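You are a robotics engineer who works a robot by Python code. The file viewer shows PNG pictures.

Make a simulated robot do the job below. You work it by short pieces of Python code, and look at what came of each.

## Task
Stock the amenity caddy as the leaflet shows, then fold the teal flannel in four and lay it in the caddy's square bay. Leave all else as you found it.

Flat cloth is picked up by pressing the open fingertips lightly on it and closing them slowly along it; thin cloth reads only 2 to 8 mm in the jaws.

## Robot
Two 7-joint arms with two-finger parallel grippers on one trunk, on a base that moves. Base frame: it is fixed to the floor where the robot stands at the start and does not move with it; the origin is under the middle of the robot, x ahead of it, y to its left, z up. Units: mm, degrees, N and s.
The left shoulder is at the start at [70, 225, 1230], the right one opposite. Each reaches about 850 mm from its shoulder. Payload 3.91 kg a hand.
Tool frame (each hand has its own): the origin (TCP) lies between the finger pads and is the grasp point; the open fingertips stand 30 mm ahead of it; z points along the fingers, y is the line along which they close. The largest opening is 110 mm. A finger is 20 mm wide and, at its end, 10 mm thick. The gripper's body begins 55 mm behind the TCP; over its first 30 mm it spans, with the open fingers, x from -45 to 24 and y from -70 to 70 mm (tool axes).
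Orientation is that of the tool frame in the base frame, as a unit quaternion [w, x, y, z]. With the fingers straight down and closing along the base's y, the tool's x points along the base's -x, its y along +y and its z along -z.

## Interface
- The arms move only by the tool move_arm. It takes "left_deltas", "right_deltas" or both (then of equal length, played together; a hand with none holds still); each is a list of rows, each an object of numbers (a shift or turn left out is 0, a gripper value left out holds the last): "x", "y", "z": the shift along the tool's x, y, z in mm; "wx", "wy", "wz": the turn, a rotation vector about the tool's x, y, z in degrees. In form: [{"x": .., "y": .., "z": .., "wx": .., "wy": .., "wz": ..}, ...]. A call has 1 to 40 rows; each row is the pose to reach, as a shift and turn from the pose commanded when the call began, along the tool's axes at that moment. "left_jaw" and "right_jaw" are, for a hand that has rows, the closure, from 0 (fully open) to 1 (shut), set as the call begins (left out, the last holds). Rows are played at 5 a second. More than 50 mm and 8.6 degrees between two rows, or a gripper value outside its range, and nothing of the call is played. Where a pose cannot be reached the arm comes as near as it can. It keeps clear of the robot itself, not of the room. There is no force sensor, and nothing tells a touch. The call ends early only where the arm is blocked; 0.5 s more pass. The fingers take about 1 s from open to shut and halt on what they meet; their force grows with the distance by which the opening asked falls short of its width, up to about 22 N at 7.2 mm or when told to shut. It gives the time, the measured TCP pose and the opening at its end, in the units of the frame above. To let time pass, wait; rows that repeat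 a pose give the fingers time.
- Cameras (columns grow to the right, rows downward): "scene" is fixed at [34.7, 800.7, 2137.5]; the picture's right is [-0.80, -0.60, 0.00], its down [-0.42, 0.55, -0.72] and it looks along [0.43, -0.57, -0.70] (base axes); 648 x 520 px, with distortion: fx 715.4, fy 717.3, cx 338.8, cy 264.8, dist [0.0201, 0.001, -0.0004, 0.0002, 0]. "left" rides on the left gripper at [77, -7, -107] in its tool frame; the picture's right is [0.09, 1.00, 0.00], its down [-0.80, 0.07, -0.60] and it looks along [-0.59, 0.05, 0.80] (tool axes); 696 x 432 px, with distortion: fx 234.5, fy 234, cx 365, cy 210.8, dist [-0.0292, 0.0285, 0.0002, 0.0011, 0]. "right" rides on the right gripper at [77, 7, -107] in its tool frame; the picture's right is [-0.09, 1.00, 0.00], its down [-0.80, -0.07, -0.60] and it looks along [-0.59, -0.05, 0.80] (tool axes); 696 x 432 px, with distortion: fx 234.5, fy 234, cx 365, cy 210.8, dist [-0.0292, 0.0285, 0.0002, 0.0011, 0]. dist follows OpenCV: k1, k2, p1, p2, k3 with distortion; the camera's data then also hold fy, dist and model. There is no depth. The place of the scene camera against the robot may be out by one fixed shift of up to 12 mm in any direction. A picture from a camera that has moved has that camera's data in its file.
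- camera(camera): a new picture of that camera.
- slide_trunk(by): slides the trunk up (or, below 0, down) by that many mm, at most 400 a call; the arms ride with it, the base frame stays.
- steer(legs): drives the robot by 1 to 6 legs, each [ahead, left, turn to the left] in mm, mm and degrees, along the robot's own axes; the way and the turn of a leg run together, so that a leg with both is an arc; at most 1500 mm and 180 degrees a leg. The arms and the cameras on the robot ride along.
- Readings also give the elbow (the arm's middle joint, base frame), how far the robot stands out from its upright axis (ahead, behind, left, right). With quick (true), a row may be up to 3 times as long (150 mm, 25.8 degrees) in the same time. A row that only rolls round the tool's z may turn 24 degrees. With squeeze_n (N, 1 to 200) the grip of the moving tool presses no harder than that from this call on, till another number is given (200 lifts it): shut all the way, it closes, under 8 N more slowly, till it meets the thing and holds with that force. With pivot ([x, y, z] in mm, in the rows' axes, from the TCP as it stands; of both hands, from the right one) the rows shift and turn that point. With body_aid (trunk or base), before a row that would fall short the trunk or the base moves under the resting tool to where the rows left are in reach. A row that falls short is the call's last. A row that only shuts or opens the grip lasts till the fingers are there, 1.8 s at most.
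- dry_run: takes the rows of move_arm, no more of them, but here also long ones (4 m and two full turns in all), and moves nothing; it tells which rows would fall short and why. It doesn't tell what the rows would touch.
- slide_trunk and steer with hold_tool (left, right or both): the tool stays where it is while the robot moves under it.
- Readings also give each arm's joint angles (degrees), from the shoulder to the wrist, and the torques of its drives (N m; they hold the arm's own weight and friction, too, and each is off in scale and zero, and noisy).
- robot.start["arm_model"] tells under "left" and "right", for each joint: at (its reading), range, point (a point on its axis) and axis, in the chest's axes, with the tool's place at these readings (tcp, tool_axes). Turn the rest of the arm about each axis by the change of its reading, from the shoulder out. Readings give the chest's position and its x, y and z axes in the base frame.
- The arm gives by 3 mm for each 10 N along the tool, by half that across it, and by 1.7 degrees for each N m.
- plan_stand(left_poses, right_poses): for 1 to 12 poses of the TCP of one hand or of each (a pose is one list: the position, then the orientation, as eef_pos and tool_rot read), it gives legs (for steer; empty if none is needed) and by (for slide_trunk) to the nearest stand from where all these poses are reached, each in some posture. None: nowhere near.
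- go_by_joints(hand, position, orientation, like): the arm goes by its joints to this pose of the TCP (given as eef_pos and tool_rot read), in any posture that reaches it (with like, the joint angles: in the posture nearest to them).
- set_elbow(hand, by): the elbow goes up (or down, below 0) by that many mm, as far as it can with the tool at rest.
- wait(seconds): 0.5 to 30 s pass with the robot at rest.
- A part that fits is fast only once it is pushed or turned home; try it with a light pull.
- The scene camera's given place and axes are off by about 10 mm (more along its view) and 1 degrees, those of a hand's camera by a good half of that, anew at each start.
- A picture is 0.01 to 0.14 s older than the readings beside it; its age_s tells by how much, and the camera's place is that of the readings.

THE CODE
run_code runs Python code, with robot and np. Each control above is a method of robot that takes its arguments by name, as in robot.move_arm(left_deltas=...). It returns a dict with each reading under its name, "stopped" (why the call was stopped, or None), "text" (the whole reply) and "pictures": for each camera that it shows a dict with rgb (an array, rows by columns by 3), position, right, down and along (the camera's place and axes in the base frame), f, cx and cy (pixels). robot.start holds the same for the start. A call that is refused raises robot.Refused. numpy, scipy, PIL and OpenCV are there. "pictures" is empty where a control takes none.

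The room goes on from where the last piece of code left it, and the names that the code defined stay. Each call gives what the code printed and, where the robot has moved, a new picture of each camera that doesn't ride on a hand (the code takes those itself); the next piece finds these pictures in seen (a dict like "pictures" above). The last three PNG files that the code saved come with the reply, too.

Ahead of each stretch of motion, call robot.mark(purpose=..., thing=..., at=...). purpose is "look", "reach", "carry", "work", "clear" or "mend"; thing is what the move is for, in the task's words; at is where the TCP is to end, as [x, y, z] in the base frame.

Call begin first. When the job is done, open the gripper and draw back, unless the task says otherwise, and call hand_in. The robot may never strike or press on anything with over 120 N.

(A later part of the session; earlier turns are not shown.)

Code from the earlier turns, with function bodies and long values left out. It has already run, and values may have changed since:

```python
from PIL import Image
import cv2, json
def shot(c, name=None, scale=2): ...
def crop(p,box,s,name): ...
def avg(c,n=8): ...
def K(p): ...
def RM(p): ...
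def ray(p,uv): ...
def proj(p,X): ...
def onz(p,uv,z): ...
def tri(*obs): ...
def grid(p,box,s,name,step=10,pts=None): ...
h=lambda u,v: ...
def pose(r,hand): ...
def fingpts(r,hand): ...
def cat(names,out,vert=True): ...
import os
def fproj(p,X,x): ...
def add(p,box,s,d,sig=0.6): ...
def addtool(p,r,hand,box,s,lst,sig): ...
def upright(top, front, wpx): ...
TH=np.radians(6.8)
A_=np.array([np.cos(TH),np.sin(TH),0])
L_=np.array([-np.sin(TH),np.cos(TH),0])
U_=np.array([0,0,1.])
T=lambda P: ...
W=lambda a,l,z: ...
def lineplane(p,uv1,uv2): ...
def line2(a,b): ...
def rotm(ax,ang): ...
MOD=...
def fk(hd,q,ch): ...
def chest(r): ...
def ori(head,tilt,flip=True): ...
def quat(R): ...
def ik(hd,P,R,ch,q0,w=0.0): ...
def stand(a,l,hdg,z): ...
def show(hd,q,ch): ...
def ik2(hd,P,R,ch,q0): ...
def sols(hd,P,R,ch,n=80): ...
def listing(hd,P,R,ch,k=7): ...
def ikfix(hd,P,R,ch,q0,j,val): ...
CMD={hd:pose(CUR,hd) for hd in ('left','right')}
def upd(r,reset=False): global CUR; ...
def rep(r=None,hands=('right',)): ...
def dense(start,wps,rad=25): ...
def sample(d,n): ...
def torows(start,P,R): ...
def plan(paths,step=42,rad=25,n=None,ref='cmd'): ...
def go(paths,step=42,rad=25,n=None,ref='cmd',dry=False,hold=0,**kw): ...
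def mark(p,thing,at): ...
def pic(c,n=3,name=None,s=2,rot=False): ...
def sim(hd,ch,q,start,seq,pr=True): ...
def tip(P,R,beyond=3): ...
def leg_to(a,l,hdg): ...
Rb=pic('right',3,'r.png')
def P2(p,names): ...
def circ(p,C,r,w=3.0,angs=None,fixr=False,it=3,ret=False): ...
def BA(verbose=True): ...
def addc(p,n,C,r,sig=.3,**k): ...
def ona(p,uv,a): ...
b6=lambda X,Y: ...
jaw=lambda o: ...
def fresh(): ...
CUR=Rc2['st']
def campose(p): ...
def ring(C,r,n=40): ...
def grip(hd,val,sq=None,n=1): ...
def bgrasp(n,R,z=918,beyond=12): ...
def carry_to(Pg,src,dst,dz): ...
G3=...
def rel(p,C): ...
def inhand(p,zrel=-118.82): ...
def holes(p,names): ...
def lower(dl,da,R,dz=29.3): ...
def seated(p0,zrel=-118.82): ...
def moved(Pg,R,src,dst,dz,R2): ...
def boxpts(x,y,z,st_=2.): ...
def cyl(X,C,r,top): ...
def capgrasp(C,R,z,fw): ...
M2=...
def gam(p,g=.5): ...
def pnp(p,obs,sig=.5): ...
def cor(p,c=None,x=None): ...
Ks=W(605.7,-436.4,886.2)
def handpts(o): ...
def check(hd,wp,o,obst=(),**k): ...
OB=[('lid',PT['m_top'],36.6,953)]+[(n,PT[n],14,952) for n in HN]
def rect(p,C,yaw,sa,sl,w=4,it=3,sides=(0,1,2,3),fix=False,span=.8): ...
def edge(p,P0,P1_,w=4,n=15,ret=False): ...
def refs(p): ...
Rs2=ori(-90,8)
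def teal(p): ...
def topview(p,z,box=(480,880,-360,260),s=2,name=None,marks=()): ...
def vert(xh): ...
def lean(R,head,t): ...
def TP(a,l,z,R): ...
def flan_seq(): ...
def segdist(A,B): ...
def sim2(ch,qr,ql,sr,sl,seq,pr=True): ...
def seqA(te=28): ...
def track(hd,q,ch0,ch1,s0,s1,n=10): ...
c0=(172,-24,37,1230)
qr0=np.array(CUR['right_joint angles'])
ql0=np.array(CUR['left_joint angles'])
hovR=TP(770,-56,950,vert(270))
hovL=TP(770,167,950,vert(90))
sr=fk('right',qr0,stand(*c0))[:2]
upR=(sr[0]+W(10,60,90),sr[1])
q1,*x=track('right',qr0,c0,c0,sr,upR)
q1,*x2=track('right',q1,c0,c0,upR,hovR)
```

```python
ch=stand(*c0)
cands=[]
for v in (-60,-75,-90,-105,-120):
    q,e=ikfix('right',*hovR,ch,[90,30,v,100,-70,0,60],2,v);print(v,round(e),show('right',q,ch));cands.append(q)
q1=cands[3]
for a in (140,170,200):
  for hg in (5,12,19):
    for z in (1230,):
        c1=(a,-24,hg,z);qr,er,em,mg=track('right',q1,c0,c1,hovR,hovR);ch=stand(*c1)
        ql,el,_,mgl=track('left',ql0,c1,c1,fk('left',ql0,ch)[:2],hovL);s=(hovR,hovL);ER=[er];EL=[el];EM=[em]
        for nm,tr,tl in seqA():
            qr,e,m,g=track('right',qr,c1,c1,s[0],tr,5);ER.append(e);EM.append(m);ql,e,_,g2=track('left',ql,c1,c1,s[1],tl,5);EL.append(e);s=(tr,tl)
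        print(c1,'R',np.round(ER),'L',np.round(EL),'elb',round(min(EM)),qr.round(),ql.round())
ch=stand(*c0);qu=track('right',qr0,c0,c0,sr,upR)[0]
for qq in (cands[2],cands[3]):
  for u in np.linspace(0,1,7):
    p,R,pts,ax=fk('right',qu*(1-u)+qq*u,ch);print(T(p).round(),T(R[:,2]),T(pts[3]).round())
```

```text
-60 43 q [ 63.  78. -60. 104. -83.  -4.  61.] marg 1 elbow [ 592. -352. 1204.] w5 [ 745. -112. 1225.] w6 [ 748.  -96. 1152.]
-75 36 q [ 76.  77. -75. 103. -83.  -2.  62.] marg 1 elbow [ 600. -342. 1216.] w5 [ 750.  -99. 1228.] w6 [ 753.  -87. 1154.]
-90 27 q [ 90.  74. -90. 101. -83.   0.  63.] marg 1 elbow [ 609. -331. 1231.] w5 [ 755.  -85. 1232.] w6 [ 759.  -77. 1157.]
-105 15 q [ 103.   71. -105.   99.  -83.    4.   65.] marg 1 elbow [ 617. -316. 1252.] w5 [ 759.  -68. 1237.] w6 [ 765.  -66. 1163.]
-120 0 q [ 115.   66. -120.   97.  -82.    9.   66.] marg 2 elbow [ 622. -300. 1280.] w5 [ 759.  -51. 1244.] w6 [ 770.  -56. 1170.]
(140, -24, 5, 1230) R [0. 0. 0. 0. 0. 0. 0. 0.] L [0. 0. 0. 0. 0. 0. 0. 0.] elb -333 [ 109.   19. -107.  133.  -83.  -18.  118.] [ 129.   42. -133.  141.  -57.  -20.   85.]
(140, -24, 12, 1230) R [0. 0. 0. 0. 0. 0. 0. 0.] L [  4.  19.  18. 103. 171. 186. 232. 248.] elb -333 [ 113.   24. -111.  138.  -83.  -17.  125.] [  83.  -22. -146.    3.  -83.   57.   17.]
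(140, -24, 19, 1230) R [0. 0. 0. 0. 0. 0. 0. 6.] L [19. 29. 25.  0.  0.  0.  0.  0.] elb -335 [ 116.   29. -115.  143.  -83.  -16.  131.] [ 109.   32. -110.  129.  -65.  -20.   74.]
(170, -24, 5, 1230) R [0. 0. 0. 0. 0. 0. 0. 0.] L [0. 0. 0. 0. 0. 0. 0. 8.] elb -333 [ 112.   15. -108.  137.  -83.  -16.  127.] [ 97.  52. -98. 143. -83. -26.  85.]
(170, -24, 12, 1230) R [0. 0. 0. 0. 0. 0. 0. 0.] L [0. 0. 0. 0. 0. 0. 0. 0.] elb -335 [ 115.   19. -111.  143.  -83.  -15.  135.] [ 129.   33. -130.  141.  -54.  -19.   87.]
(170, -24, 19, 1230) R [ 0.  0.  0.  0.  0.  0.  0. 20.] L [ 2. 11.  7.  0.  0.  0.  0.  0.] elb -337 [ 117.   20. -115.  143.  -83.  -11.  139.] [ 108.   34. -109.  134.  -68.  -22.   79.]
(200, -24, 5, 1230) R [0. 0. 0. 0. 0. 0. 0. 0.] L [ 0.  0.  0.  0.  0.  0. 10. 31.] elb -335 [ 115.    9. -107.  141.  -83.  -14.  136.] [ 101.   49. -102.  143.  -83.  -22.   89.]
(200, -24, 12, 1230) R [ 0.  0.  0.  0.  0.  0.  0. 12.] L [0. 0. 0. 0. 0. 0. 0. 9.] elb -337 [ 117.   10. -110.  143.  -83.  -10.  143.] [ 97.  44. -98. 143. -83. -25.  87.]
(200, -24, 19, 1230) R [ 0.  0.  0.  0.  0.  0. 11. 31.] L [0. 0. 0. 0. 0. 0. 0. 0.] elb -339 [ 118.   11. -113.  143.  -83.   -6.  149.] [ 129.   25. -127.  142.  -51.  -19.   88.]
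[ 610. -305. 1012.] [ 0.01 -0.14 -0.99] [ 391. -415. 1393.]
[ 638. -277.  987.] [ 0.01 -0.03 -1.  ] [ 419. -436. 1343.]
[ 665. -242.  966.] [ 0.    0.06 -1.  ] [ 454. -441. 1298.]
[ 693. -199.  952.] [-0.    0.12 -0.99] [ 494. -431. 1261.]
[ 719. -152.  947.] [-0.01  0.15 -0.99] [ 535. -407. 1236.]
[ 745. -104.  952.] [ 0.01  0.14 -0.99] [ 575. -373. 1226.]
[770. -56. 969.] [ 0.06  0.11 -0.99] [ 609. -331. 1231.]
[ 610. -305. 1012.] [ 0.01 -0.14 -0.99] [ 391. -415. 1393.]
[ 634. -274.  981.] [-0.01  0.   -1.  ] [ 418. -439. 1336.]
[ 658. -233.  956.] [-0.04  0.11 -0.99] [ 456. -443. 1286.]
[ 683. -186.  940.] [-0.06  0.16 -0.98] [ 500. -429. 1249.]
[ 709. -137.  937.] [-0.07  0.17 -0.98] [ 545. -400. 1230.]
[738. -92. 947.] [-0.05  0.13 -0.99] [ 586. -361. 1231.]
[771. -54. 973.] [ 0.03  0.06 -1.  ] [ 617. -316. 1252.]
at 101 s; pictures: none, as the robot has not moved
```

```python
def run(hd,q,c,s,seq,pr=True):
    for nm,t in seq:
        q,e,m,g=track(hd,q,c,c,s,t,8);s=t
        if pr:print(f'  {nm:6s} e {e:.0f} minl {m:.0f} marg {g:.0f}',show(hd,q,stand(*c)))
    return q
q1=ikfix('right',*hovR,stand(*c0),[90,30,-125,100,-70,0,60],2,-125)[0];print(q1)
for c1 in [(172,-24,12,1230),(180,-24,15,1230)]:
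    print(c1);qr,er,em,mg=track('right',q1,c0,c1,hovR,hovR);ch=stand(*c1)
    A=seqA(26);qr=run('right',qr,c1,hovR,[(n,r_) for n,r_,l_ in A],False)
    ql=run('left',ql0,c1,fk('left',ql0,ch)[:2],[('hov',hovL)]+[(n,l_) for n,r_,l_ in A])
    V=vert(0);V2=vert(270)
    print(' right, turned pack');run('right',qr,c1,A[-1][1],[('hov',TP(603,58,930,V)),('pin',TP(603,58,861,V)),('lift',TP(603,58,1030,V)),('bay',TP(690,-230,1030,V2)),('l1',TP(630,-230,965,lean(V2,180,15))),('l2',TP(572,-230,890,lean(V2,180,28)))])
    print(' right, straight');run('right',qr,c1,A[-1][1],[('hov',TP(603,58,930,V)),('pin',TP(603,58,861,V)),('lift',TP(603,58,1030,V)),('bay',TP(625,-300,1030,lean(V,90,15))),('l1',TP(625,-235,965,lean(V,90,25))),('l2',TP(625,-178,890,lean(V,90,35)))])
    V=vert(0)
    print(' left, straight');run('left',ql,c1,A[-1][2],[('hov',TP(603,58,930,V)),('pin',TP(603,58,861,V)),('lift',TP(603,58,1030,V)),('bay',TP(625,-300,1030,lean(V,90,35))),('l1',TP(625,-235,965,lean(V,90,35))),('l2',TP(625,-178,890,lean(V,90,35)))])
ch=stand(*c0)
for mid in [(650,-230,1020),(690,-170,1040)]:
    qu=track('right',track('right',qr0,c0,c0,sr,upR)[0],c0,c0,upR,(W(*mid),vert(270)))[0];print(mid,qu.round())
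    for u in np.linspace(0,1,7):
        p,R,pts,ax=fk('right',qu*(1-u)+q1*u,ch);print(T(p).round(),T(R[:,2]),T(pts[3]).round())
```

```text
. 1178.] w6 [ 434.  167. 1103.]
  out    e 0 minl 0 marg 4 q [ 130.   32. -131.  140.  -53.  -16.   87.] marg 4 elbow [ 361.  397. 1391.] w5 [ 420.  168. 1232.] w6 [ 434.  167. 1158.]
 right, turned pack
  hov    e 0 minl -291 marg 2 q [ 110.   11. -115.   98.  -66.   17.    8.] marg 18 elbow [ 567. -211. 1326.] w5 [ 582.   55. 1222.] w6 [ 603.   58. 1150.]
  pin    e 0 minl -210 marg 18 q [ 102.    9. -120.   94.  -61.   10.    7.] marg 23 elbow [ 576. -197. 1287.] w5 [ 589.   56. 1155.] w6 [ 603.   58. 1081.]
  lift   e 0 minl -224 marg 10 q [ 120.   13. -109.   99.  -74.   28.    6.] marg 10 elbow [ 545. -224. 1376.] w5 [ 568.   54. 1316.] w6 [ 603.   58. 1250.]
  bay    e 0 minl -427 marg 1 q [ 130.   54. -127.  103.  -83.   22.   55.] marg 1 elbow [ 478. -427. 1345.] w5 [ 667. -214. 1320.] w6 [ 690. -230. 1250.]
  l1     e 0 minl -484 marg 1 q [ 130.   71. -131.  131.  -75.   -6.   68.] marg 9 elbow [ 430. -484. 1293.] w5 [ 560. -233. 1251.] w6 [ 573. -230. 1178.]
  l2     e 1 minl -509 marg 1 q [-13.  67.  -2. 143. -83. -49.  54.] marg 1 elbow [ 333. -501. 1111.] w5 [ 488. -263. 1149.] w6 [ 470. -230. 1084.]
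 right, straight
  hov    e 0 minl -291 marg 2 q [ 110.   11. -115.   98.  -66.   17.    8.] marg 18 elbow [ 567. -211. 1326.] w5 [ 582.   55. 1222.] w6 [ 603.   58. 1150.]
  pin    e 0 minl -210 marg 18 q [ 102.    9. -120.   94.  -61.   10.    7.] marg 23 elbow [ 576. -197. 1287.] w5 [ 589.   56. 1155.] w6 [ 603.   58. 1081.]
  lift   e 0 minl -224 marg 10 q [ 120.   13. -109.   99.  -74.   28.    6.] marg 10 elbow [ 545. -224. 1376.] w5 [ 568.   54. 1316.] w6 [ 603.   58. 1250.]
  bay    e 13 minl -428 marg 1 q [ 147.   52. -146.  119.  -83.   18.  -28.] marg 1 elbow [ 446. -428. 1387.] w5 [ 606. -206. 1304.] w6 [ 627. -234. 1238.]
  l1     e 10 minl -426 marg 1 q [ 129.   32. -140.  116.  -79.   16.  -11.] marg 5 elbow [ 519. -331. 1386.] w5 [ 605. -108. 1228.] w6 [ 625. -142. 1164.]
  l2     e 0 minl -326 marg 5 q [ 112.   11. -139.  101.  -79.   16.   -1.] marg 5 elbow [ 566. -213. 1327.] w5 [ 604.  -10. 1129.] w6 [ 625.  -52. 1070.]
 left, straight
  hov    e 0 minl 0 marg 5 q [ 124.   -1. -132.   99.  -43.   28.   -3.] marg 15 elbow [ 441.  245. 1389.] w5 [ 568.   56. 1216.] w6 [ 603.   58. 1150.]
  pin    e 0 minl 0 marg 11 q [ 115.   -4. -136.   95.  -40.   22.   -4.] marg 11 elbow [ 465.  233. 1346.] w5 [ 575.   56. 1151.] w6 [ 603.   58. 1081.]
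  lift   e 0 minl 0 marg 11 q [ 136.    3. -127.  100.  -48.   40.   -5.] marg 20 elbow [ 400.  254. 1440.] w5 [ 555.   54. 1307.] w6 [ 603.   58. 1250.]
  bay    e 12 minl 0 marg 1 q [100. -22. -95.  60. -50.  22.  -8.] marg 1 elbow [ 477.  138. 1276.] w5 [ 594. -122. 1265.] w6 [ 622. -160. 1207.]
  l1     e 8 minl 0 marg 1 q [  96.  -13. -103.   71.  -43.   19.   -8.] marg 10 elbow [ 487.  185. 1259.] w5 [ 601.  -71. 1205.] w6 [ 625. -109. 1145.]
  l2     e 0 minl 0 marg 10 q [  90.   -5. -110.   76.  -37.   15.  -14.] marg 18 elbow [ 488.  230. 1224.] w5 [ 606.  -14. 1132.] w6 [ 625.  -52. 1070.]
(180, -24, 15, 1230)
  hov    e 0 minl 0 marg 2 q [ 111.  -10. -145.   52.  -50.   51.   55.] marg 2 elbow [ 471.  223. 1319.] w5 [ 723.  134. 1218.] w6 [ 770.  167. 1170.]
  pin1   e 0 minl 0 marg 1 q [  95.  -13. -146.   38.  -51.   46.   50.] marg 1 elbow [ 485.  210. 1243.] w5 [ 737.  132. 1133.] w6 [ 778.  167. 1081.]
  up     e 0 minl 0 marg 2 q [ 112.    1. -132.   67.  -55.   31.   55.] marg 15 elbow [ 460.  277. 1329.] w5 [ 689.  144. 1220.] w6 [ 726.  167. 1159.]
  mid    e 0 minl 0 marg 16 q [ 123.   18. -125.  100.  -55.   14.   66.] marg 22 elbow [ 406.  349. 1379.] w5 [ 588.  160. 1265.] w6 [ 622.  167. 1198.]
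  dn     e 0 minl 0 marg 19 q [ 122.   26. -128.  122.  -50.  -10.   75.] marg 19 elbow [ 387.  385. 1368.] w5 [ 502.  170. 1219.] w6 [ 521.  167. 1146.]
  end    e 0 minl 0 marg 14 q [ 115.   24. -133.  124.  -45.  -23.   76.] marg 14 elbow [ 406.  384. 1335.] w5 [ 484.  174. 1157.] w6 [ 489.  167. 1083.]
  rel    e 0 minl 0 marg 8 q [ 119.   27. -133.  136.  -49.  -26.   83.] marg 8 elbow [ 390.  393. 1351.] w5 [ 434.  171. 1178.] w6 [ 434.  167. 1103.]
  out    e 0 minl 0 marg 4 q [ 128.   30. -127.  140.  -54.  -16.   86.] marg 4 elbow [ 358.  401. 1385.] w5 [ 420.  168. 1232.] w6 [ 434.  167. 1158.]
 right, turned pack
  hov    e 7 minl -282 marg 1 q [ 110.   16. -115.  103.  -67.   15.   11.] marg 17 elbow [ 586. -213. 1325.] w5 [ 584.   54. 1222.] w6 [ 603.   58. 1150.]
  pin    e 0 minl -212 marg 17 q [ 103.   13. -120.   99.  -61.    8.   10.] marg 23 elbow [ 595. -197. 1287.] w5 [ 592.   56. 1155.] w6 [ 603.   58. 1081.]
  lift   e 0 minl -227 marg 9 q [ 121.   17. -109.  103.  -75.   27.   10.] marg 9 elbow [ 564. -227. 1375.] w5 [ 570.   52. 1317.] w6 [ 603.   58. 1250.]
  bay    e 0 minl -433 marg 1 q [ 137.   59. -133.  108.  -83.   21.   56.] marg 1 elbow [ 484. -433. 1345.] w5 [ 667. -215. 1320.] w6 [ 690. -230. 1250.]
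  l1     e 0 minl -488 marg 1 q [ 139.   78. -138.  135.  -78.   -7.   68.] marg 6 elbow [ 435. -488. 1280.] w5 [ 562. -233. 1252.] w6 [ 573. -230. 1178.]
  l2     e 15 minl -504 marg 1 q [-26.  61.  12. 143. -83. -50.  49.] marg 1 elbow [ 327. -491. 1095.] w5 [ 501. -268. 1140.] w6 [ 484. -231. 1078.]
 right, straight
  hov    e 7 minl -282 marg 1 q [ 110.   16. -115.  103.  -67.   15.   11.] marg 17 elbow [ 586. -213. 1325.] w5 [ 584.   54. 1222.] w6 [ 603.   58. 1150.]
  pin    e 0 minl -212 marg 17 q [ 103.   13. -120.   99.  -61.    8.   10.] marg 23 elbow [ 595. -197. 1287.] w5 [ 592.   56. 1155.] w6 [ 603.   58. 1081.]
  lift   e 0 minl -227 marg 9 q [ 121.   17. -109.  103.  -75.   27.   10.] marg 9 elbow [ 564. -227. 1375.] w5 [ 570.   52. 1317.] w6 [ 603.   58. 1250.]
  bay    e 40 minl -421 marg 1 q [ 147.   54. -146.  122.  -83.   16.  -23.] marg 1 elbow [ 472. -421. 1379.] w5 [ 612. -186. 1295.] w6 [ 633. -212. 1227.]
  l1     e 37 minl -419 marg 1 q [ 132.   37. -142.  120.  -80.   15.   -9.] marg 4 elbow [ 533. -338. 1384.] w5 [ 606. -109. 1229.] w6 [ 625. -142. 1164.]
  l2     e 0 minl -333 marg 4 q [ 112.   15. -139.  106.  -79.   15.    2.] marg 5 elbow [ 585. -215. 1329.] w5 [ 606.  -11. 1130.] w6 [ 625.  -52. 1070.]
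 left, straight
  hov    e 0 minl 0 marg 6 q [ 123.   -3. -130.   98.  -45.   28.   -5.] marg 17 elbow [ 440.  247. 1385.] w5 [ 568.   55. 1216.] w6 [ 603.   58. 1150.]
  pin    e 0 minl 0 marg 13 q [ 114.   -6. -134.   94.  -42.   22.   -5.] marg 13 elbow [ 462.  236. 1341.] w5 [ 575.   56. 1151.] w6 [ 603.   58. 1081.]
  lift   e 0 minl 0 marg 13 q [ 135.    1. -124.   99.  -50.   40.   -6.] marg 23 elbow [ 399.  255. 1435.] w5 [ 555.   53. 1308.] w6 [ 603.   58. 1250.]
  bay    e 75 minl 0 marg 1 q [ 113.  -22. -112.   69.  -32.   40.    6.] marg 1 elbow [ 462.  152. 1329.] w5 [ 587.  -93. 1249.] w6 [ 627. -130. 1197.]
  l1     e 66 minl 0 marg 1 q [  94.  -16. -100.   69.  -46.   18.  -12.] marg 7 elbow [ 483.  184. 1249.] w5 [ 602.  -72. 1206.] w6 [ 625. -109. 1145.]
  l2     e 0 minl 0 marg 7 q [  87.   -8. -107.   75.  -40.   14.  -17.] marg 15 elbow [ 484.  230. 1212.] w5 [ 607.  -15. 1133.] w6 [ 625.  -52. 1070.]
(650, -230, 1020) [ 38. 124. -45. 131. -71.  19.  58.]
[ 650. -230. 1020.] [ 0.  0. -1.] [ 445. -420. 1363.]
[ 660. -202.  989.] [-0.05  0.15 -0.99] [ 466. -435. 1306.]
[ 670. -162.  963.] [-0.11  0.24 -0.96] [ 498. -429. 1260.]
[ 682. -119.  946.] [-0.16  0.27 -0.95] [ 537. -406. 1233.]
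[699. -82. 941.] [-0.17  0.23 -0.96] [ 575. -373. 1230.]
[727. -60. 951.] [-0.12  0.13 -0.98] [ 606. -334. 1249.]
[770. -56. 980.] [ 0.  0. -1.] [ 621. -298. 1289.]
(690, -170, 1040) [ 20. 110. -18. 122. -83.  18.  64.]
[ 690. -170. 1040.] [ 0.  0. -1.] [ 517. -400. 1328.]
[ 693. -160. 1010.] [-0.06  0.13 -0.99] [ 521. -411. 1283.]
[ 695. -130.  982.] [-0.12  0.21 -0.97] [ 539. -404. 1246.]
[698. -94. 963.] [-0.17  0.24 -0.96] [ 564. -383. 1226.]
[708. -63. 954.] [-0.17  0.21 -0.96] [ 591. -354. 1226.]
[730. -48. 958.] [-0.12  0.12 -0.99] [ 613. -324. 1248.]
[770. -56. 980.] [ 0.  0. -1.] [ 621. -298. 1289.]
at 101 s; pictures: none, as the robot has not moved
```

```python
P=CMD['right'][0].copy()
wp=[(P+U_*50+L_*8,Rs2),(W(645,-270,1025),ori(-90,3)),(W(690,-165,1045),vert(270))]
check('right',wp,74,OB+[('carton',Ks,18,963)])
d=go({'right':wp},dry=True,rad=20)
mark('clear','soap',wp[-1][0])
grip('right',jaw(72))
if 'every row' in d['text']:
    r=go({'right':wp},rad=20)
    E0=pic('right',3,'r.png')
    ch=chest(CUR);qu=np.array(CUR['right_joint angles']);hovR=TP(772,-56,950,vert(270))
    q1=ikfix('right',*hovR,ch,[90,30,-125,100,-70,0,60],2,-125)[0];print(q1)
    for u in np.linspace(0,1,7):
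        p,R,pts,ax=fk('right',qu*(1-u)+q1*u,ch);print(T(p).round(),T(R[:,2]),T(pts[3]).round())
```

```text
{'wall': 68.2, 'lid': 45.0, 'c_green': 61.5, 'c_yellow': 61.0, 'c_blue': 65.9, 'c_pink': 72.8, 'carton': 44.3}
9 rows: every row is in reach
right T [ 605.  -361.   918.6] err [ 1.5  0.4 -0.1] [-0.2  0.1  0. ] open 72.3 q [39.3, 131.7, -80.5, 127.9, -51.4, 0.4, 38.1] elbow [ 414. -419. 1375.]
 t 101.8 stopped None out [568.0, 265.0, 408.0, 600.0] base [173.7, -3.7, 43.7] chest z 1229.1
right T [ 690.1 -166.9 1044.5] err [ 0.1 -1.9 -0.5] [-0.2 -0.   0.1] open 72.2 q [13.5, 123.6, -18.0, 125.5, -68.3, 24.7, 67.4] elbow [ 497. -376. 1392.]
 t 104.1 stopped None out [567.0, 265.0, 409.0, 558.0] base [173.7, -3.7, 43.7] chest z 1230.7
[ 118.8    65.03 -125.     98.22  -79.96   10.41   67.04]
[ 686. -168. 1047.] [ 0. -0. -1.] [ 497. -377. 1392.]
[ 696. -176. 1020.] [-0.03  0.16 -0.99] [ 493. -412. 1334.]
[ 698. -154.  986.] [-0.09  0.27 -0.96] [ 509. -420. 1278.]
[ 700. -113.  959.] [-0.15  0.32 -0.94] [ 540. -404. 1238.]
[708. -73. 946.] [-0.18  0.28 -0.94] [ 577. -372. 1226.]
[729. -51. 951.] [-0.14  0.17 -0.98] [ 609. -333. 1244.]
[772. -56. 980.] [-0.  0. -1.] [ 624. -298. 1289.]
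at 104 s; pictures: scene, r.png
```

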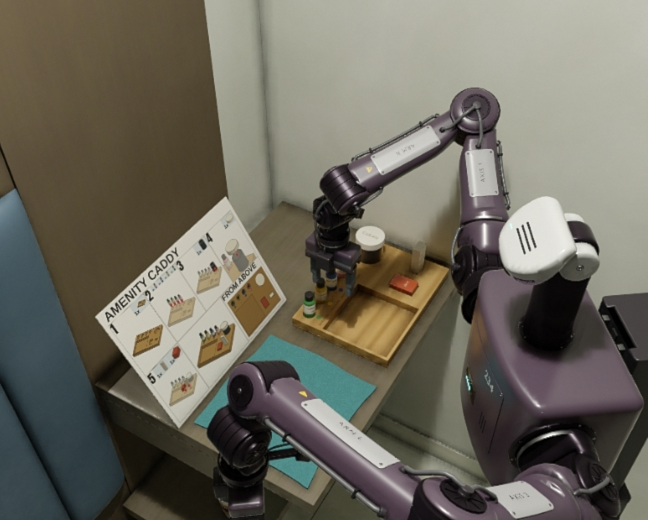

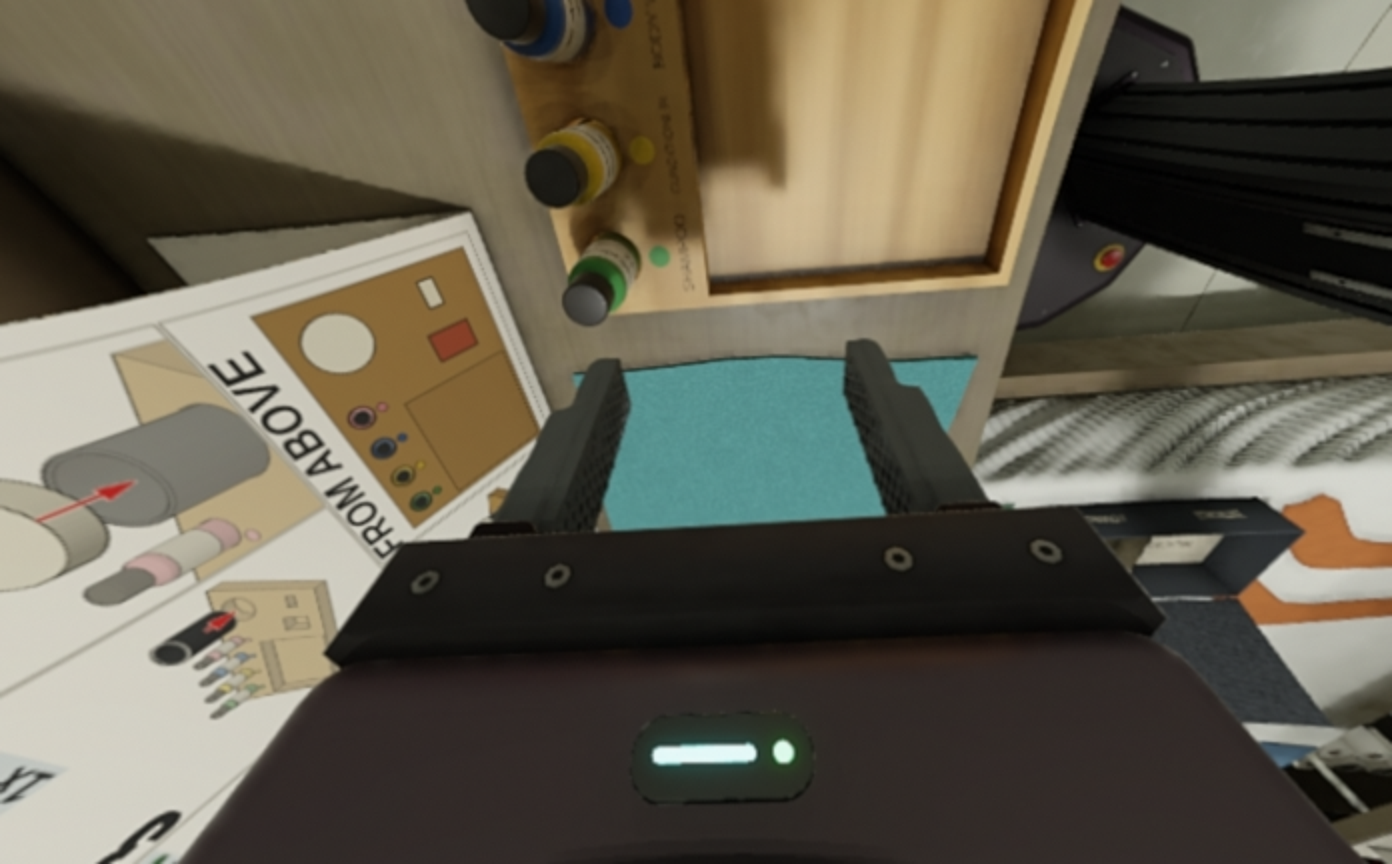

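```python
H=np.vstack(handpts(72))
for zt_ in (990,1010):
    hovR=TP(772,-50,zt_,vert(270));q1,e=ikfix('right',*hovR,ch,[90,30,-125,100,-70,0,60],2,-127);print(zt_,q1,e)
    m=[];el=[]
    for u in np.linspace(0,1,25):
        p,R,pts,ax=fk('right',qu*(1-u)+q1*u,ch);X=p+W(4,1,-3)+H@R.T;m.append(min(cyl(X,C,rr,t) for n,C,rr,t in OB));el.append(T(pts[3])[1])
    print(min(m),min(el))
```

```text
990 [ 125.59   63.19 -126.99   98.31  -83.     14.41   67.57] 1.9896286675802406
8.683196117756736 -421.0991638339364
1010 [ 128.04   64.   -126.99   99.07  -82.92   15.09   67.69] 12.487771292303535
11.06918310311027 -421.8139808181235
at 104 s; pictures: none, as the robot has not moved
```

```python
hovR=TP(772,-50,985,vert(270));mark('reach','teal flannel',TP(779,-56,861,vert(270))[0])
r=go({'right':[(W(712,-105,1045),vert(270))]},right_jaw=jaw(50),squeeze_n=20)
ch=chest(CUR);qu=np.array(CUR['right_joint angles']);q1,e=ikfix('right',*hovR,ch,[90,30,-125,100,-70,0,60],2,-130)
m=[];el=[];zz=[];H=np.vstack(handpts(50))
for u in np.linspace(0,1,25):
    p,R,pts,ax=fk('right',qu*(1-u)+q1*u,ch);X=p+W(4,1,-3)+H@R.T;m.append(min(cyl(X,C,rr,t) for n,C,rr,t in OB));el.append(T(pts[3])[1]);zz.append(p[2])
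print(q1,e,min(m),min(el),min(zz))
if min(m)>25 and min(el)>-425:
    try:
        r=upd(robot.go_by_joints(hand='right',position=[float(v) for v in hovR[0]],orientation=quat(hovR[1]),like=[float(v) for v in q1]));CMD['right']=hovR;rep(r);print(r['text'][:300])
    except robot.Refused as ex: print('refused',ex)
```

```text
right T [ 713.1 -105.1 1044. ] err [ 1.1 -0.1 -1. ] [-0.2  0.1  0.1] open 50.3 q [-8.2, 124.0, 3.6, 119.4, -67.1, 25.8, 74.9] elbow [ 545. -333. 1396.]
 t 105.1 stopped None out [567.0, 265.0, 410.0, 554.0] base [173.7, -3.7, 43.7] chest z 1230.9
[ 127.14   62.55 -129.99   98.64  -81.55   15.08   67.96] 0.009638237498768734 8.136522406581337 -411.30631751676964 960.7216995957983
at 105 s; pictures: scene
```

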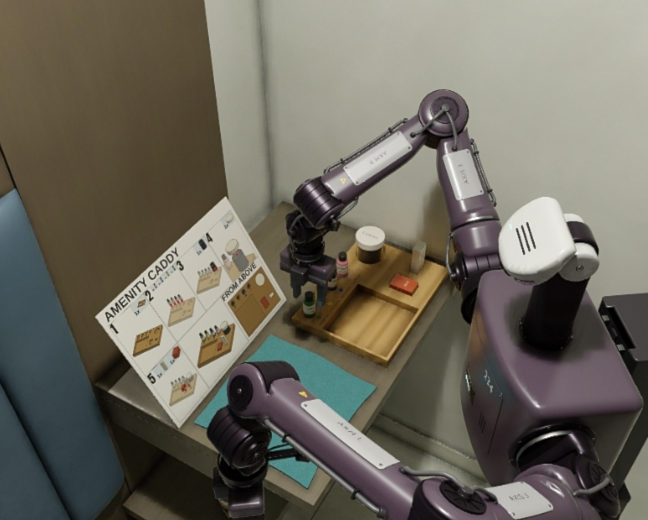

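```python
def jpath(q1,n=25):
    m=[];el=[];PP=[]
    for u in np.linspace(0,1,n):
        p,R,pts,ax=fk('right',qu*(1-u)+q1*u,ch);X=p+W(4,1,-3)+H@R.T;m.append(min(cyl(X,C,rr,t) for n_,C,rr,t in OB));el.append(T(pts[3])[1]);PP.append(T(p))
    i=int(np.argmin(m));return round(min(m)),PP[i].round(),round(min(el)),round(min(p[2] for p in PP))
for a,l,z,t,v in [(772,-50,1010,0,-135),(772,-50,1010,12,-115),(772,-50,1010,20,-100),(772,-30,1000,20,-100),(740,-30,1000,15,-110),(772,-50,1030,20,-110),(772,0,1000,10,-115),(772,-40,1010,25,-90)]:
    tg=TP(a,l,z,lean(vert(270),270,t));q1,e=ikfix('right',*tg,ch,[90,30,v,100,-70,0,60],2,v);print((a,l,z,t,v),round(e),q1.round(),jpath(q1),round(tg[0][2]))
```

```text
(772, -50, 1010, 0, -135) 0 [ 134.   60. -135.   99.  -82.   19.   68.] (13, array([ 717., -142., 1001.]), -412, 971) 1040
(772, -50, 1010, 12, -115) 3 [ 122.   76. -115.  101.  -83.   14.   62.] (21, array([ 735., -139., 1009.]), -417, 1000) 1039
(772, -50, 1010, 20, -100) 0 [ 109.   83. -100.  103.  -81.   15.   59.] (36, array([ 746., -146., 1023.]), -418, 1016) 1038
(772, -30, 1000, 20, -100) 0 [ 107.   80. -100.  102.  -78.   14.   61.] (33, array([ 745., -142., 1019.]), -416, 1007) 1028
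(740, -30, 1000, 15, -110) 0 [ 117.   79. -110.  109.  -81.   13.   68.] (27, array([ 723., -133., 1012.]), -418, 1003) 1029
(772, -50, 1030, 20, -110) 0 [ 121.   82. -110.  102.  -83.   17.   59.] (39, array([ 742., -141., 1026.]), -421, 1023) 1058
(772, 0, 1000, 10, -115) 0 [ 118.   66. -115.   98.  -80.   15.   69.] (20, array([ 732., -138., 1008.]), -411, 984) 1030
(772, -40, 1010, 25, -90) 0 [ 99.  85. -90. 103. -77.  17.  58.] (46, array([ 750., -144., 1031.]), -417, 1023) 1037
at 105 s; pictures: none, as the robot has not moved
```

```python
tg=TP(772,-30,1000,lean(vert(270),270,20));q1,e=ikfix('right',*tg,ch,[90,30,-102,100,-70,0,60],2,-102)
c1=(176,-24,10,1230)
qr,er,em,mg=track('right',q1,c0,c1,tg,tg);print('turn',er,em,mg,qr.round())
A=seqA(26);qr=run('right',qr,c1,tg,[('hov',TP(779,-56,900,vert(270)))]+[(n,r_) for n,r_,l_ in A])
try:
    r=upd(robot.go_by_joints(hand='right',position=[float(v) for v in tg[0]],orientation=quat(tg[1]),like=[float(v) for v in q1]));CMD['right']=tg;rep(r)
except robot.Refused as ex: print('refused',ex)
```

```text
turn 0.012410957193214767 -354.17980123669525 7.700928542585544 [ 103.   32. -102.   76.  -70.   23.   58.]
  hov    e 0 minl -327 marg 10 q [  98.   17. -114.   63.  -74.   16.   57.] marg 10 elbow [ 577. -251. 1263.] w5 [ 761.  -44. 1192.] w6 [ 779.  -56. 1120.]
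  pin1   e 0 minl -251 marg 10 q [  94.   16. -115.   61.  -70.   15.   57.] marg 14 elbow [ 579. -246. 1242.] w5 [ 762.  -46. 1153.] w6 [ 778.  -56. 1081.]
  up     e 0 minl -294 marg 9 q [ 103.   25. -110.   82.  -75.    9.   67.] marg 9 elbow [ 568. -294. 1287.] w5 [ 709.  -51. 1232.] w6 [ 726.  -56. 1159.]
  mid    e 0 minl -334 marg 5 q [ 109.   33. -105.  109.  -79.   -0.   85.] marg 5 elbow [ 550. -334. 1312.] w5 [ 604.  -56. 1271.] w6 [ 622.  -56. 1198.]
  dn     e 0 minl -336 marg 4 q [ 106.   30. -109.  127.  -80.  -18.  106.] marg 4 elbow [ 558. -320. 1300.] w5 [ 512.  -50. 1220.] w6 [ 521.  -56. 1146.]
  end    e 0 minl -319 marg 4 q [  99.   25. -116.  127.  -77.  -30.  112.] marg 7 elbow [ 571. -293. 1267.] w5 [ 492.  -41. 1156.] w6 [ 489.  -56. 1083.]
  rel    e 0 minl -292 marg 1 q [ 103.   17. -115.  136.  -83.  -26.  131.] marg 1 elbow [ 573. -251. 1290.] w5 [ 427.  -34. 1174.] w6 [ 434.  -56. 1103.]
  out    e 0 minl -265 marg 1 q [ 113.   19. -109.  141.  -83.  -14.  131.] marg 1 elbow [ 557. -265. 1342.] w5 [ 414.  -44. 1229.] w6 [ 434.  -56. 1158.]
right T [ 771.8  -41.1 1028.7] err [-0.2 -0.8  0.5] [ 0.1 -0.1  0.1] open 50.3 q [100.6, 81.0, -92.4, 103.3, -79.8, 13.5, 61.1] elbow [ 592. -356. 1243.]
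 t 109.5 stopped None out [568.0, 265.0, 409.0, 583.0] base [173.7, -3.7, 43.7] chest z 1229.9
at 110 s; pictures: scene
```

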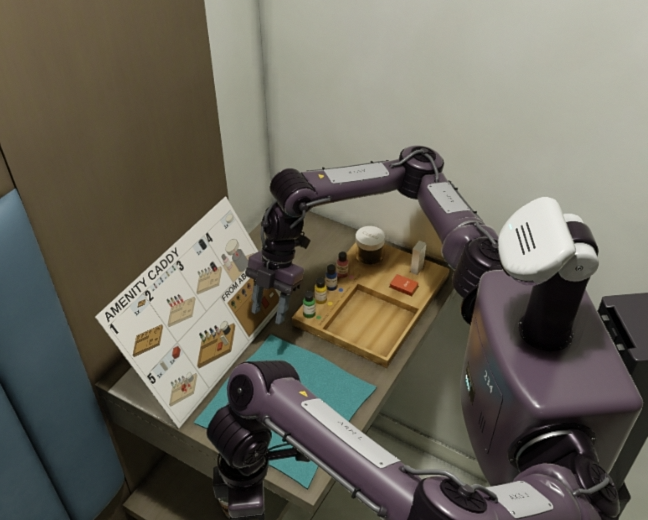

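```python
r=upd(robot.steer(legs=[leg_to(176,-24,10)],hold_tool='right'),True);rep(r,('right','left'));print(T([*r['robot x, y, heading'][:2],0]))
Vr,Vl=vert(270),vert(90)
paths={'right':[TP(779,-57,905,Vr)],'left':[TP(782,166,905,Vl)]}
d=go(paths,dry=True)
ch=chest(CUR)
for hd in paths: sim(hd,ch,np.array(CUR[hd+'_joint angles']),CMD[hd],[('h',*paths[hd][0])])
```

```text
right T [ 771.7  -44.6 1028.1] err [0. 0. 0.] [0. 0. 0.] open 50.3 q [100.8, 33.5, -97.5, 78.3, -73.3, 20.3, 58.1] elbow [ 557. -339. 1278.]
left T [ 662.8  197.5 1139. ] err [0. 0. 0.] [0. 0. 0.] open 109.6 q [130.7, 24.4, -117.2, 88.3, -83.6, 36.4, 147.0] elbow [ 408.  352. 1404.]
 t 113.7 stopped None out [641.0, 265.0, 411.0, 447.0] base [177.2, 0.5, 16.0] chest z 1230.3
[176.01 -20.48   0.  ]
16 rows: every row is in reach
h        e 0 minl -334 q [  97.   18. -110.   64.  -77.   13.   56.] marg 7 elbow [ 581. -258. 1257.] w5 [ 765.  -47. 1198.] w6 [ 779.  -57. 1125.]
h        e 0 minl 0 q [ 108.   -3. -146.   56.  -47.   44.   58.] marg 1 elbow [ 500.  234. 1304.] w5 [ 738.  138. 1179.] w6 [ 782.  166. 1125.]
at 114 s; pictures: scene
```

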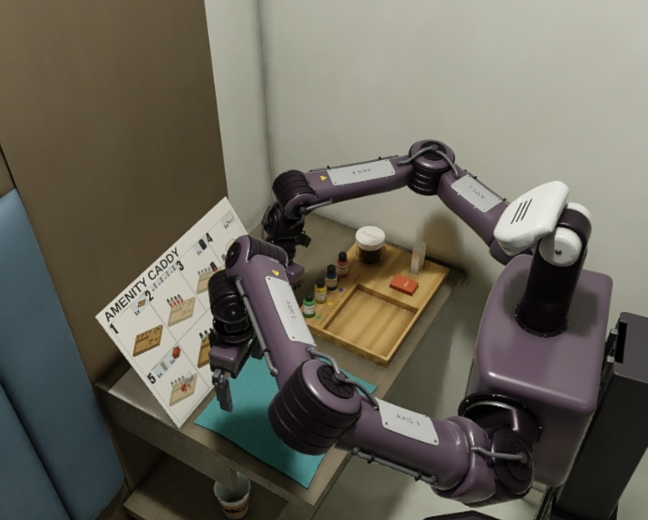

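```python
ERR={'left':[],'right':[]}
def logerr(hands=('left','right')):
    for hd in hands: ERR[hd].append(T(pose(CUR,hd)[0]-CMD[hd][0]))
r=go(paths,left_jaw=jaw(50),squeeze_n=20);logerr()
FR=pic('right',3,'r.png');FL=pic('left',3,'l.png')
topview(FR,864.5,(700,860,-140,40),4,'1.png',[(779+s*25,-57) for s in(-1,1)]);topview(FL,864.5,(700,860,70,250),4,'2.png',[(782+s*25,166) for s in(-1,1)]);cat(['2.png','1.png'],'a.png',False)
for n in '12':os.remove(n+'.png')
```

```text
right T [779.3 -56.1 934.7] err [ 0.3  0.9 -0.3] [ 0.  -0.5  0. ] open 50.3 q [100.8, 18.0, -116.0, 68.5, -72.1, 17.1, 60.4] elbow [ 577. -263. 1276.]
left T [780.3 167.7 936.7] err [-1.7  1.7  1.7] [-0.   0.2  0.2] open 50.6 q [101.1, 1.9, -127.5, 49.7, -67.2, 31.9, 41.4] elbow [ 502.  255. 1277.]
 t 118.0 stopped None out [688.0, 265.0, 300.0, 381.0] base [177.2, 0.5, 16.1] chest z 1230.6
at 118 s; pictures: scene, r.png, l.png, a.png
```

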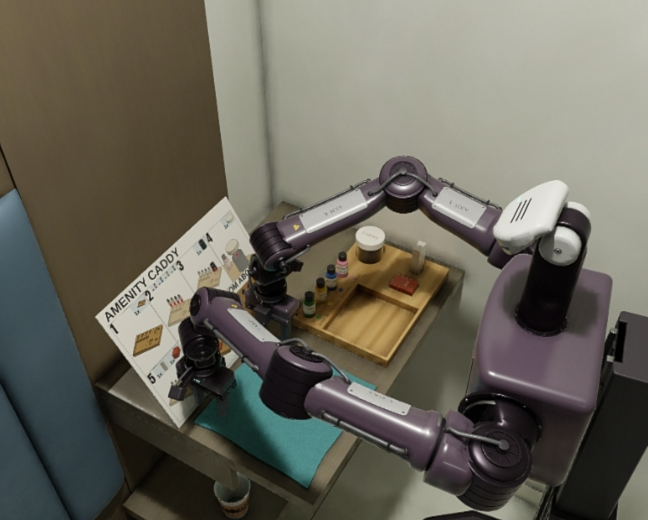

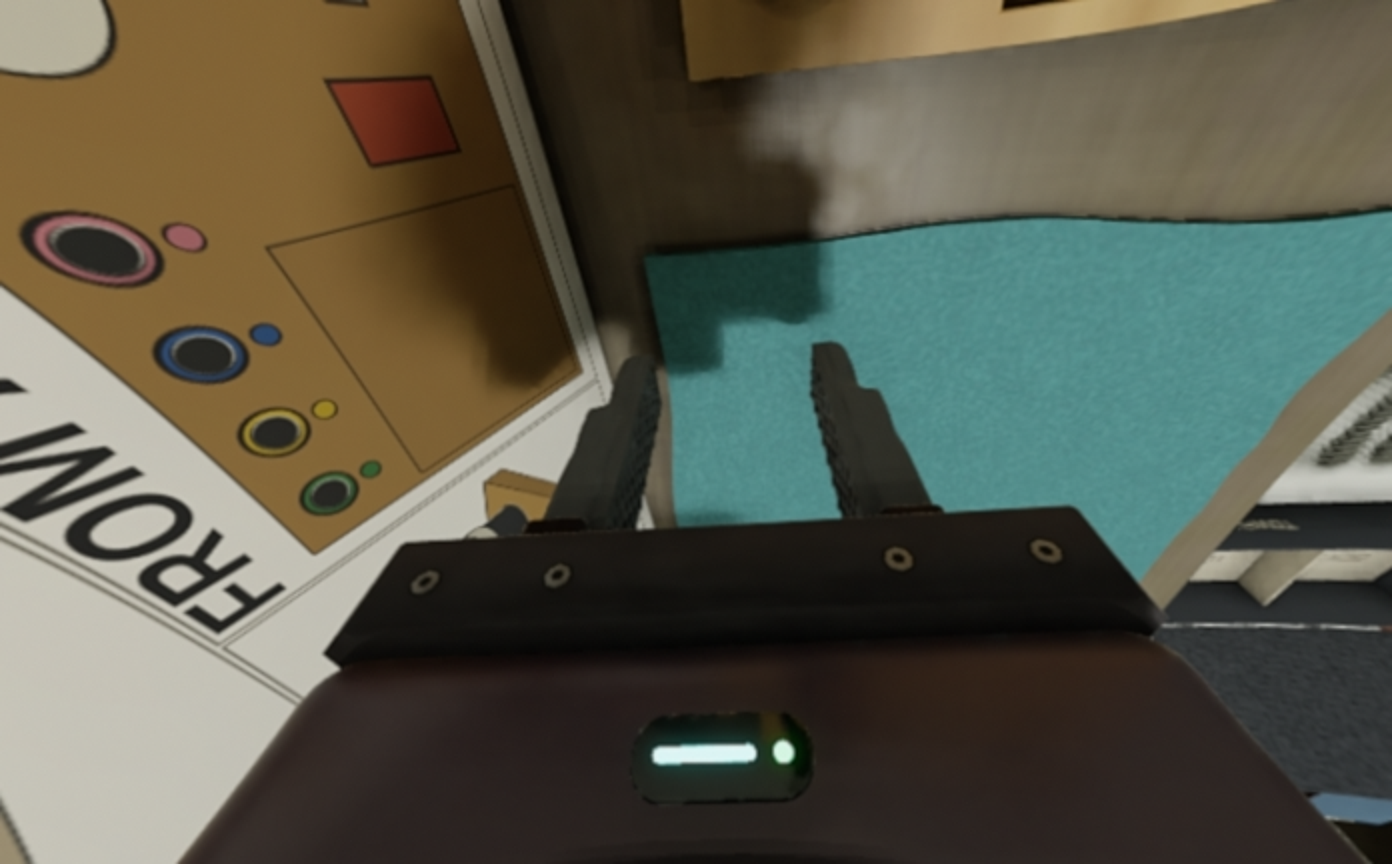

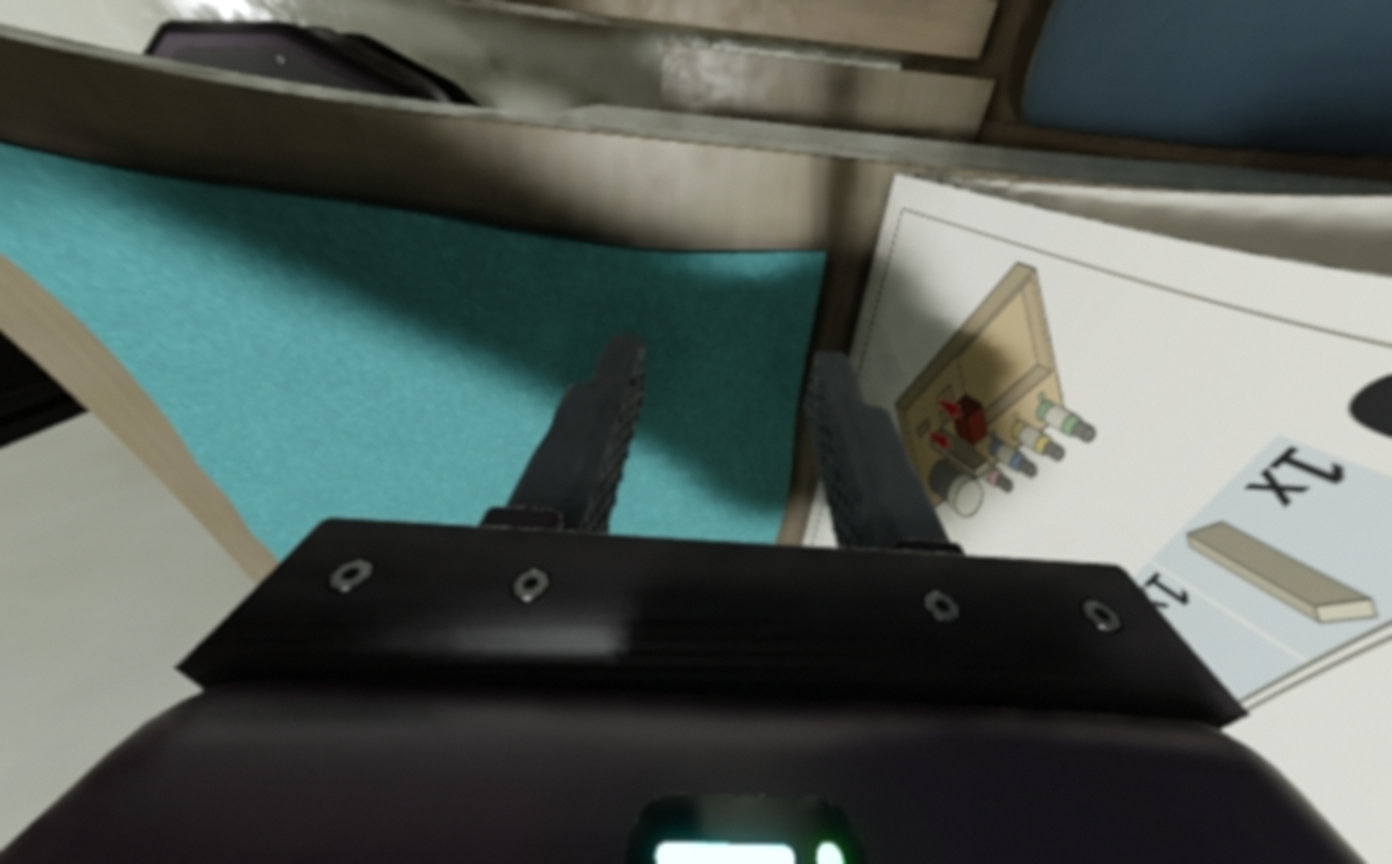

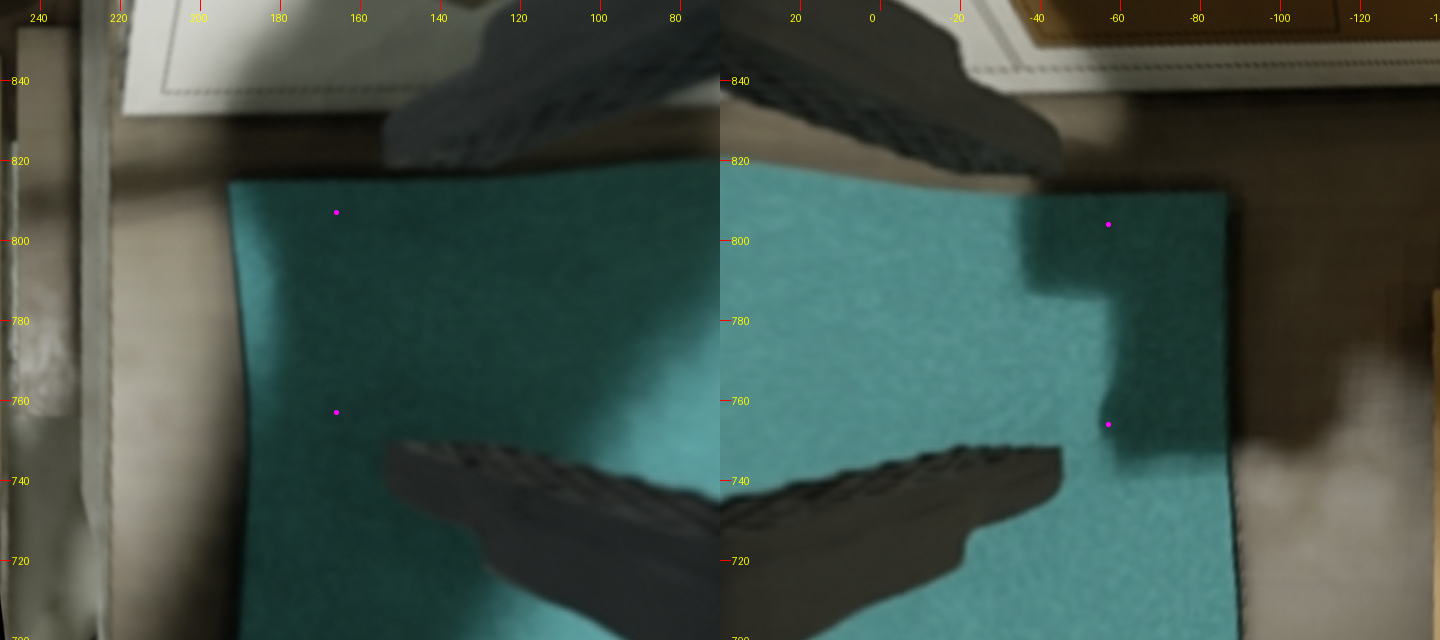

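```python
tq={hd:np.array(CUR[hd+'_joint torques']) for hd in CMD}
def force(hd,t0):
    p,R,pts,ax=fk(hd,CUR[hd+'_joint angles'],chest(CUR));J=np.cross(ax,(p+R[:,2]*30-pts)/1000)
    return T(np.linalg.lstsq(J,np.array(CUR[hd+'_joint torques'])-t0,rcond=None)[0]).round(1)
r=go({'right':[TP(779,-59,861.5,Vr)],'left':[TP(783,164,860.8,Vl)]},n=6);logerr()
for hd in CMD: print(hd,force(hd,tq[hd]),CUR[hd+'_joint torques'],tq[hd])
FR1=pic('right',3);FL1=pic('left',3)
for p,hd in((FR1,'right'),(FL1,'left')): print(hd,T(p['position']-CMD[hd][0]))
grid(FR1,(260,110,480,270),4,'1.png',20);grid(FL1,(260,110,480,270),4,'2.png',20);cat(['2.png','1.png'],'a.png',False)
for n in '12':os.remove(n+'.png')
```

```text
right T [777.9 -58.7 894.2] err [-1.1  0.3  2.7] [ 0.1 -0.4  0. ] open 50.3 q [96.7, 17.4, -116.8, 66.3, -69.1, 15.1, 59.7] elbow [ 580. -256. 1250.]
left T [783.1 164.5 893.5] err [0.1 0.5 2.7] [-0.   0.2  0.2] open 50.3 q [95.9, 0.6, -127.1, 45.5, -65.7, 29.4, 40.3] elbow [ 509.  248. 1244.]
 t 119.7 stopped None out [688.0, 265.0, 293.0, 379.0] base [177.2, 0.5, 16.1] chest z 1224.5
left [ 1.1 -0.4 -4.7] [17.68, 0.34, 3.66, -3.9, 0.23, -0.12, 0.03] [19.79  0.91  4.56 -4.41 -0.03  0.03  0.04]
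right [ 1.7  1.9 -5.9] [19.92, -0.56, 5.14, -2.89, 0.18, 0.05, 0.03] [22.31  0.56  5.81 -2.55 -0.06 -0.03  0.06]
right [ -7.77 -77.78 109.5 ]
left [ -5.59  79.57 109.5 ]
at 120 s; pictures: scene, a.png
```

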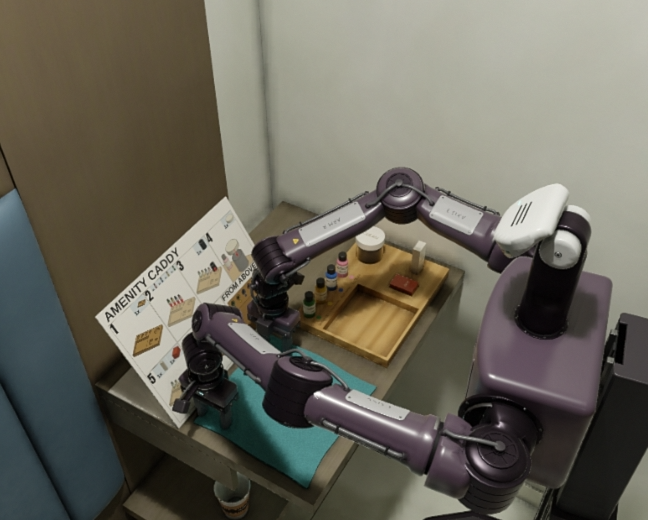

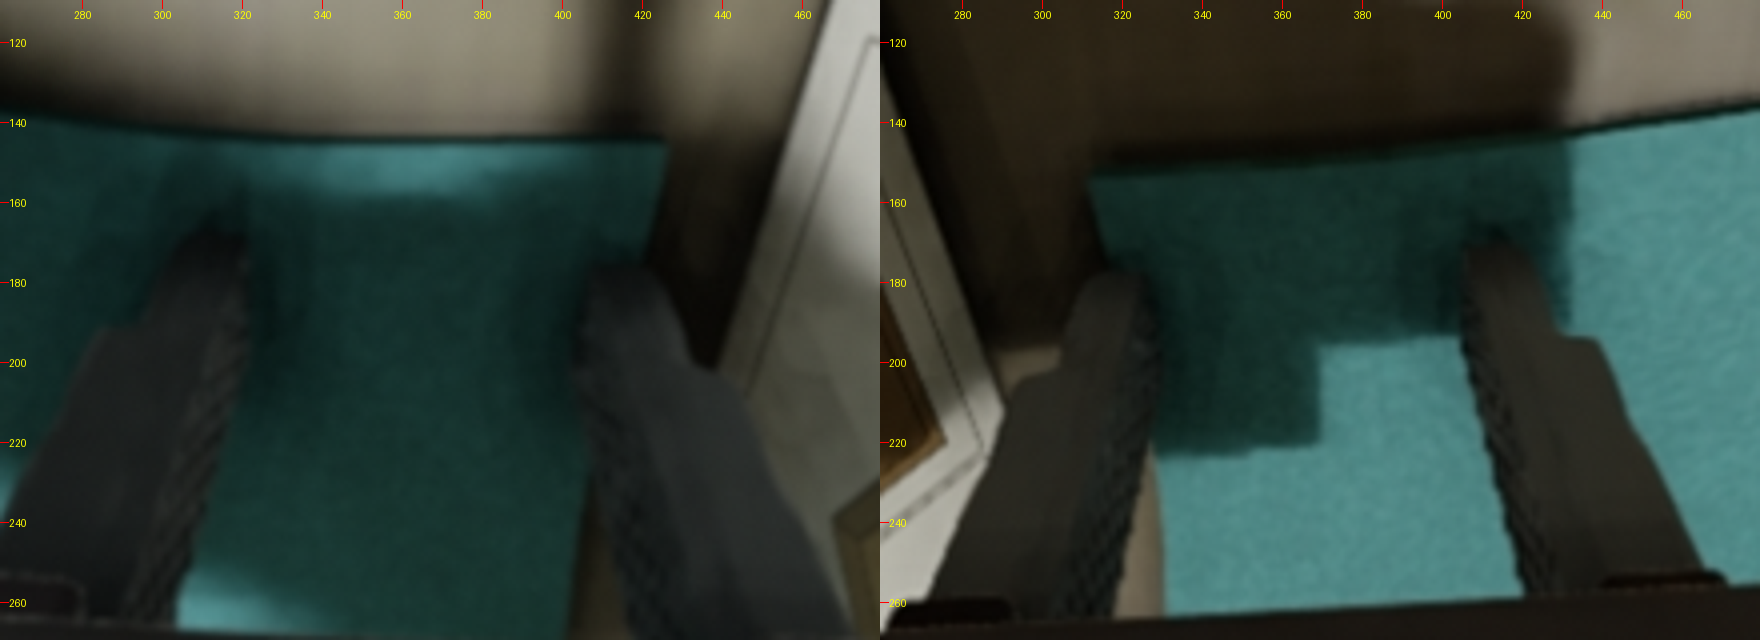

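```python
def both(name='a.png',box=(180,60,560,280),s=3,g=.75):
    a=pic('left',3);b=pic('right',3);grid(gam(a,g),box,s,'1.png',20);grid(gam(b,g),box,s,'2.png',20);cat(['1.png','2.png'],name,True)
    for n in '12':os.remove(n+'.png')
    return a,b
mark('work','teal flannel',CMD['right'][0])
r=upd(robot.move_arm(left_deltas=[dict(x=0)],right_deltas=[dict(x=0)],left_jaw=1,right_jaw=1,squeeze_n=20));rep(r,('right','left'))
FL2,FR2=both()
```

```text
right T [778.1 -58.4 894.2] err [-0.9  0.6  2.7] [-0.2 -0.2  0.4] open 4.5 q [96.6, 17.0, -116.9, 65.8, -69.3, 15.3, 59.1] elbow [ 579. -256. 1250.]
left T [782.  165.4 894.7] err [-1.   1.4  3.9] [ 0.  -0.2  0.2] open 6.7 q [96.0, 0.8, -126.9, 45.9, -65.6, 29.0, 40.4] elbow [ 506.  249. 1244.]
 t 124.8 stopped None out [688.0, 265.0, 294.0, 377.0] base [177.2, 0.5, 16.1] chest z 1224.5
at 125 s; pictures: scene, a.png
```

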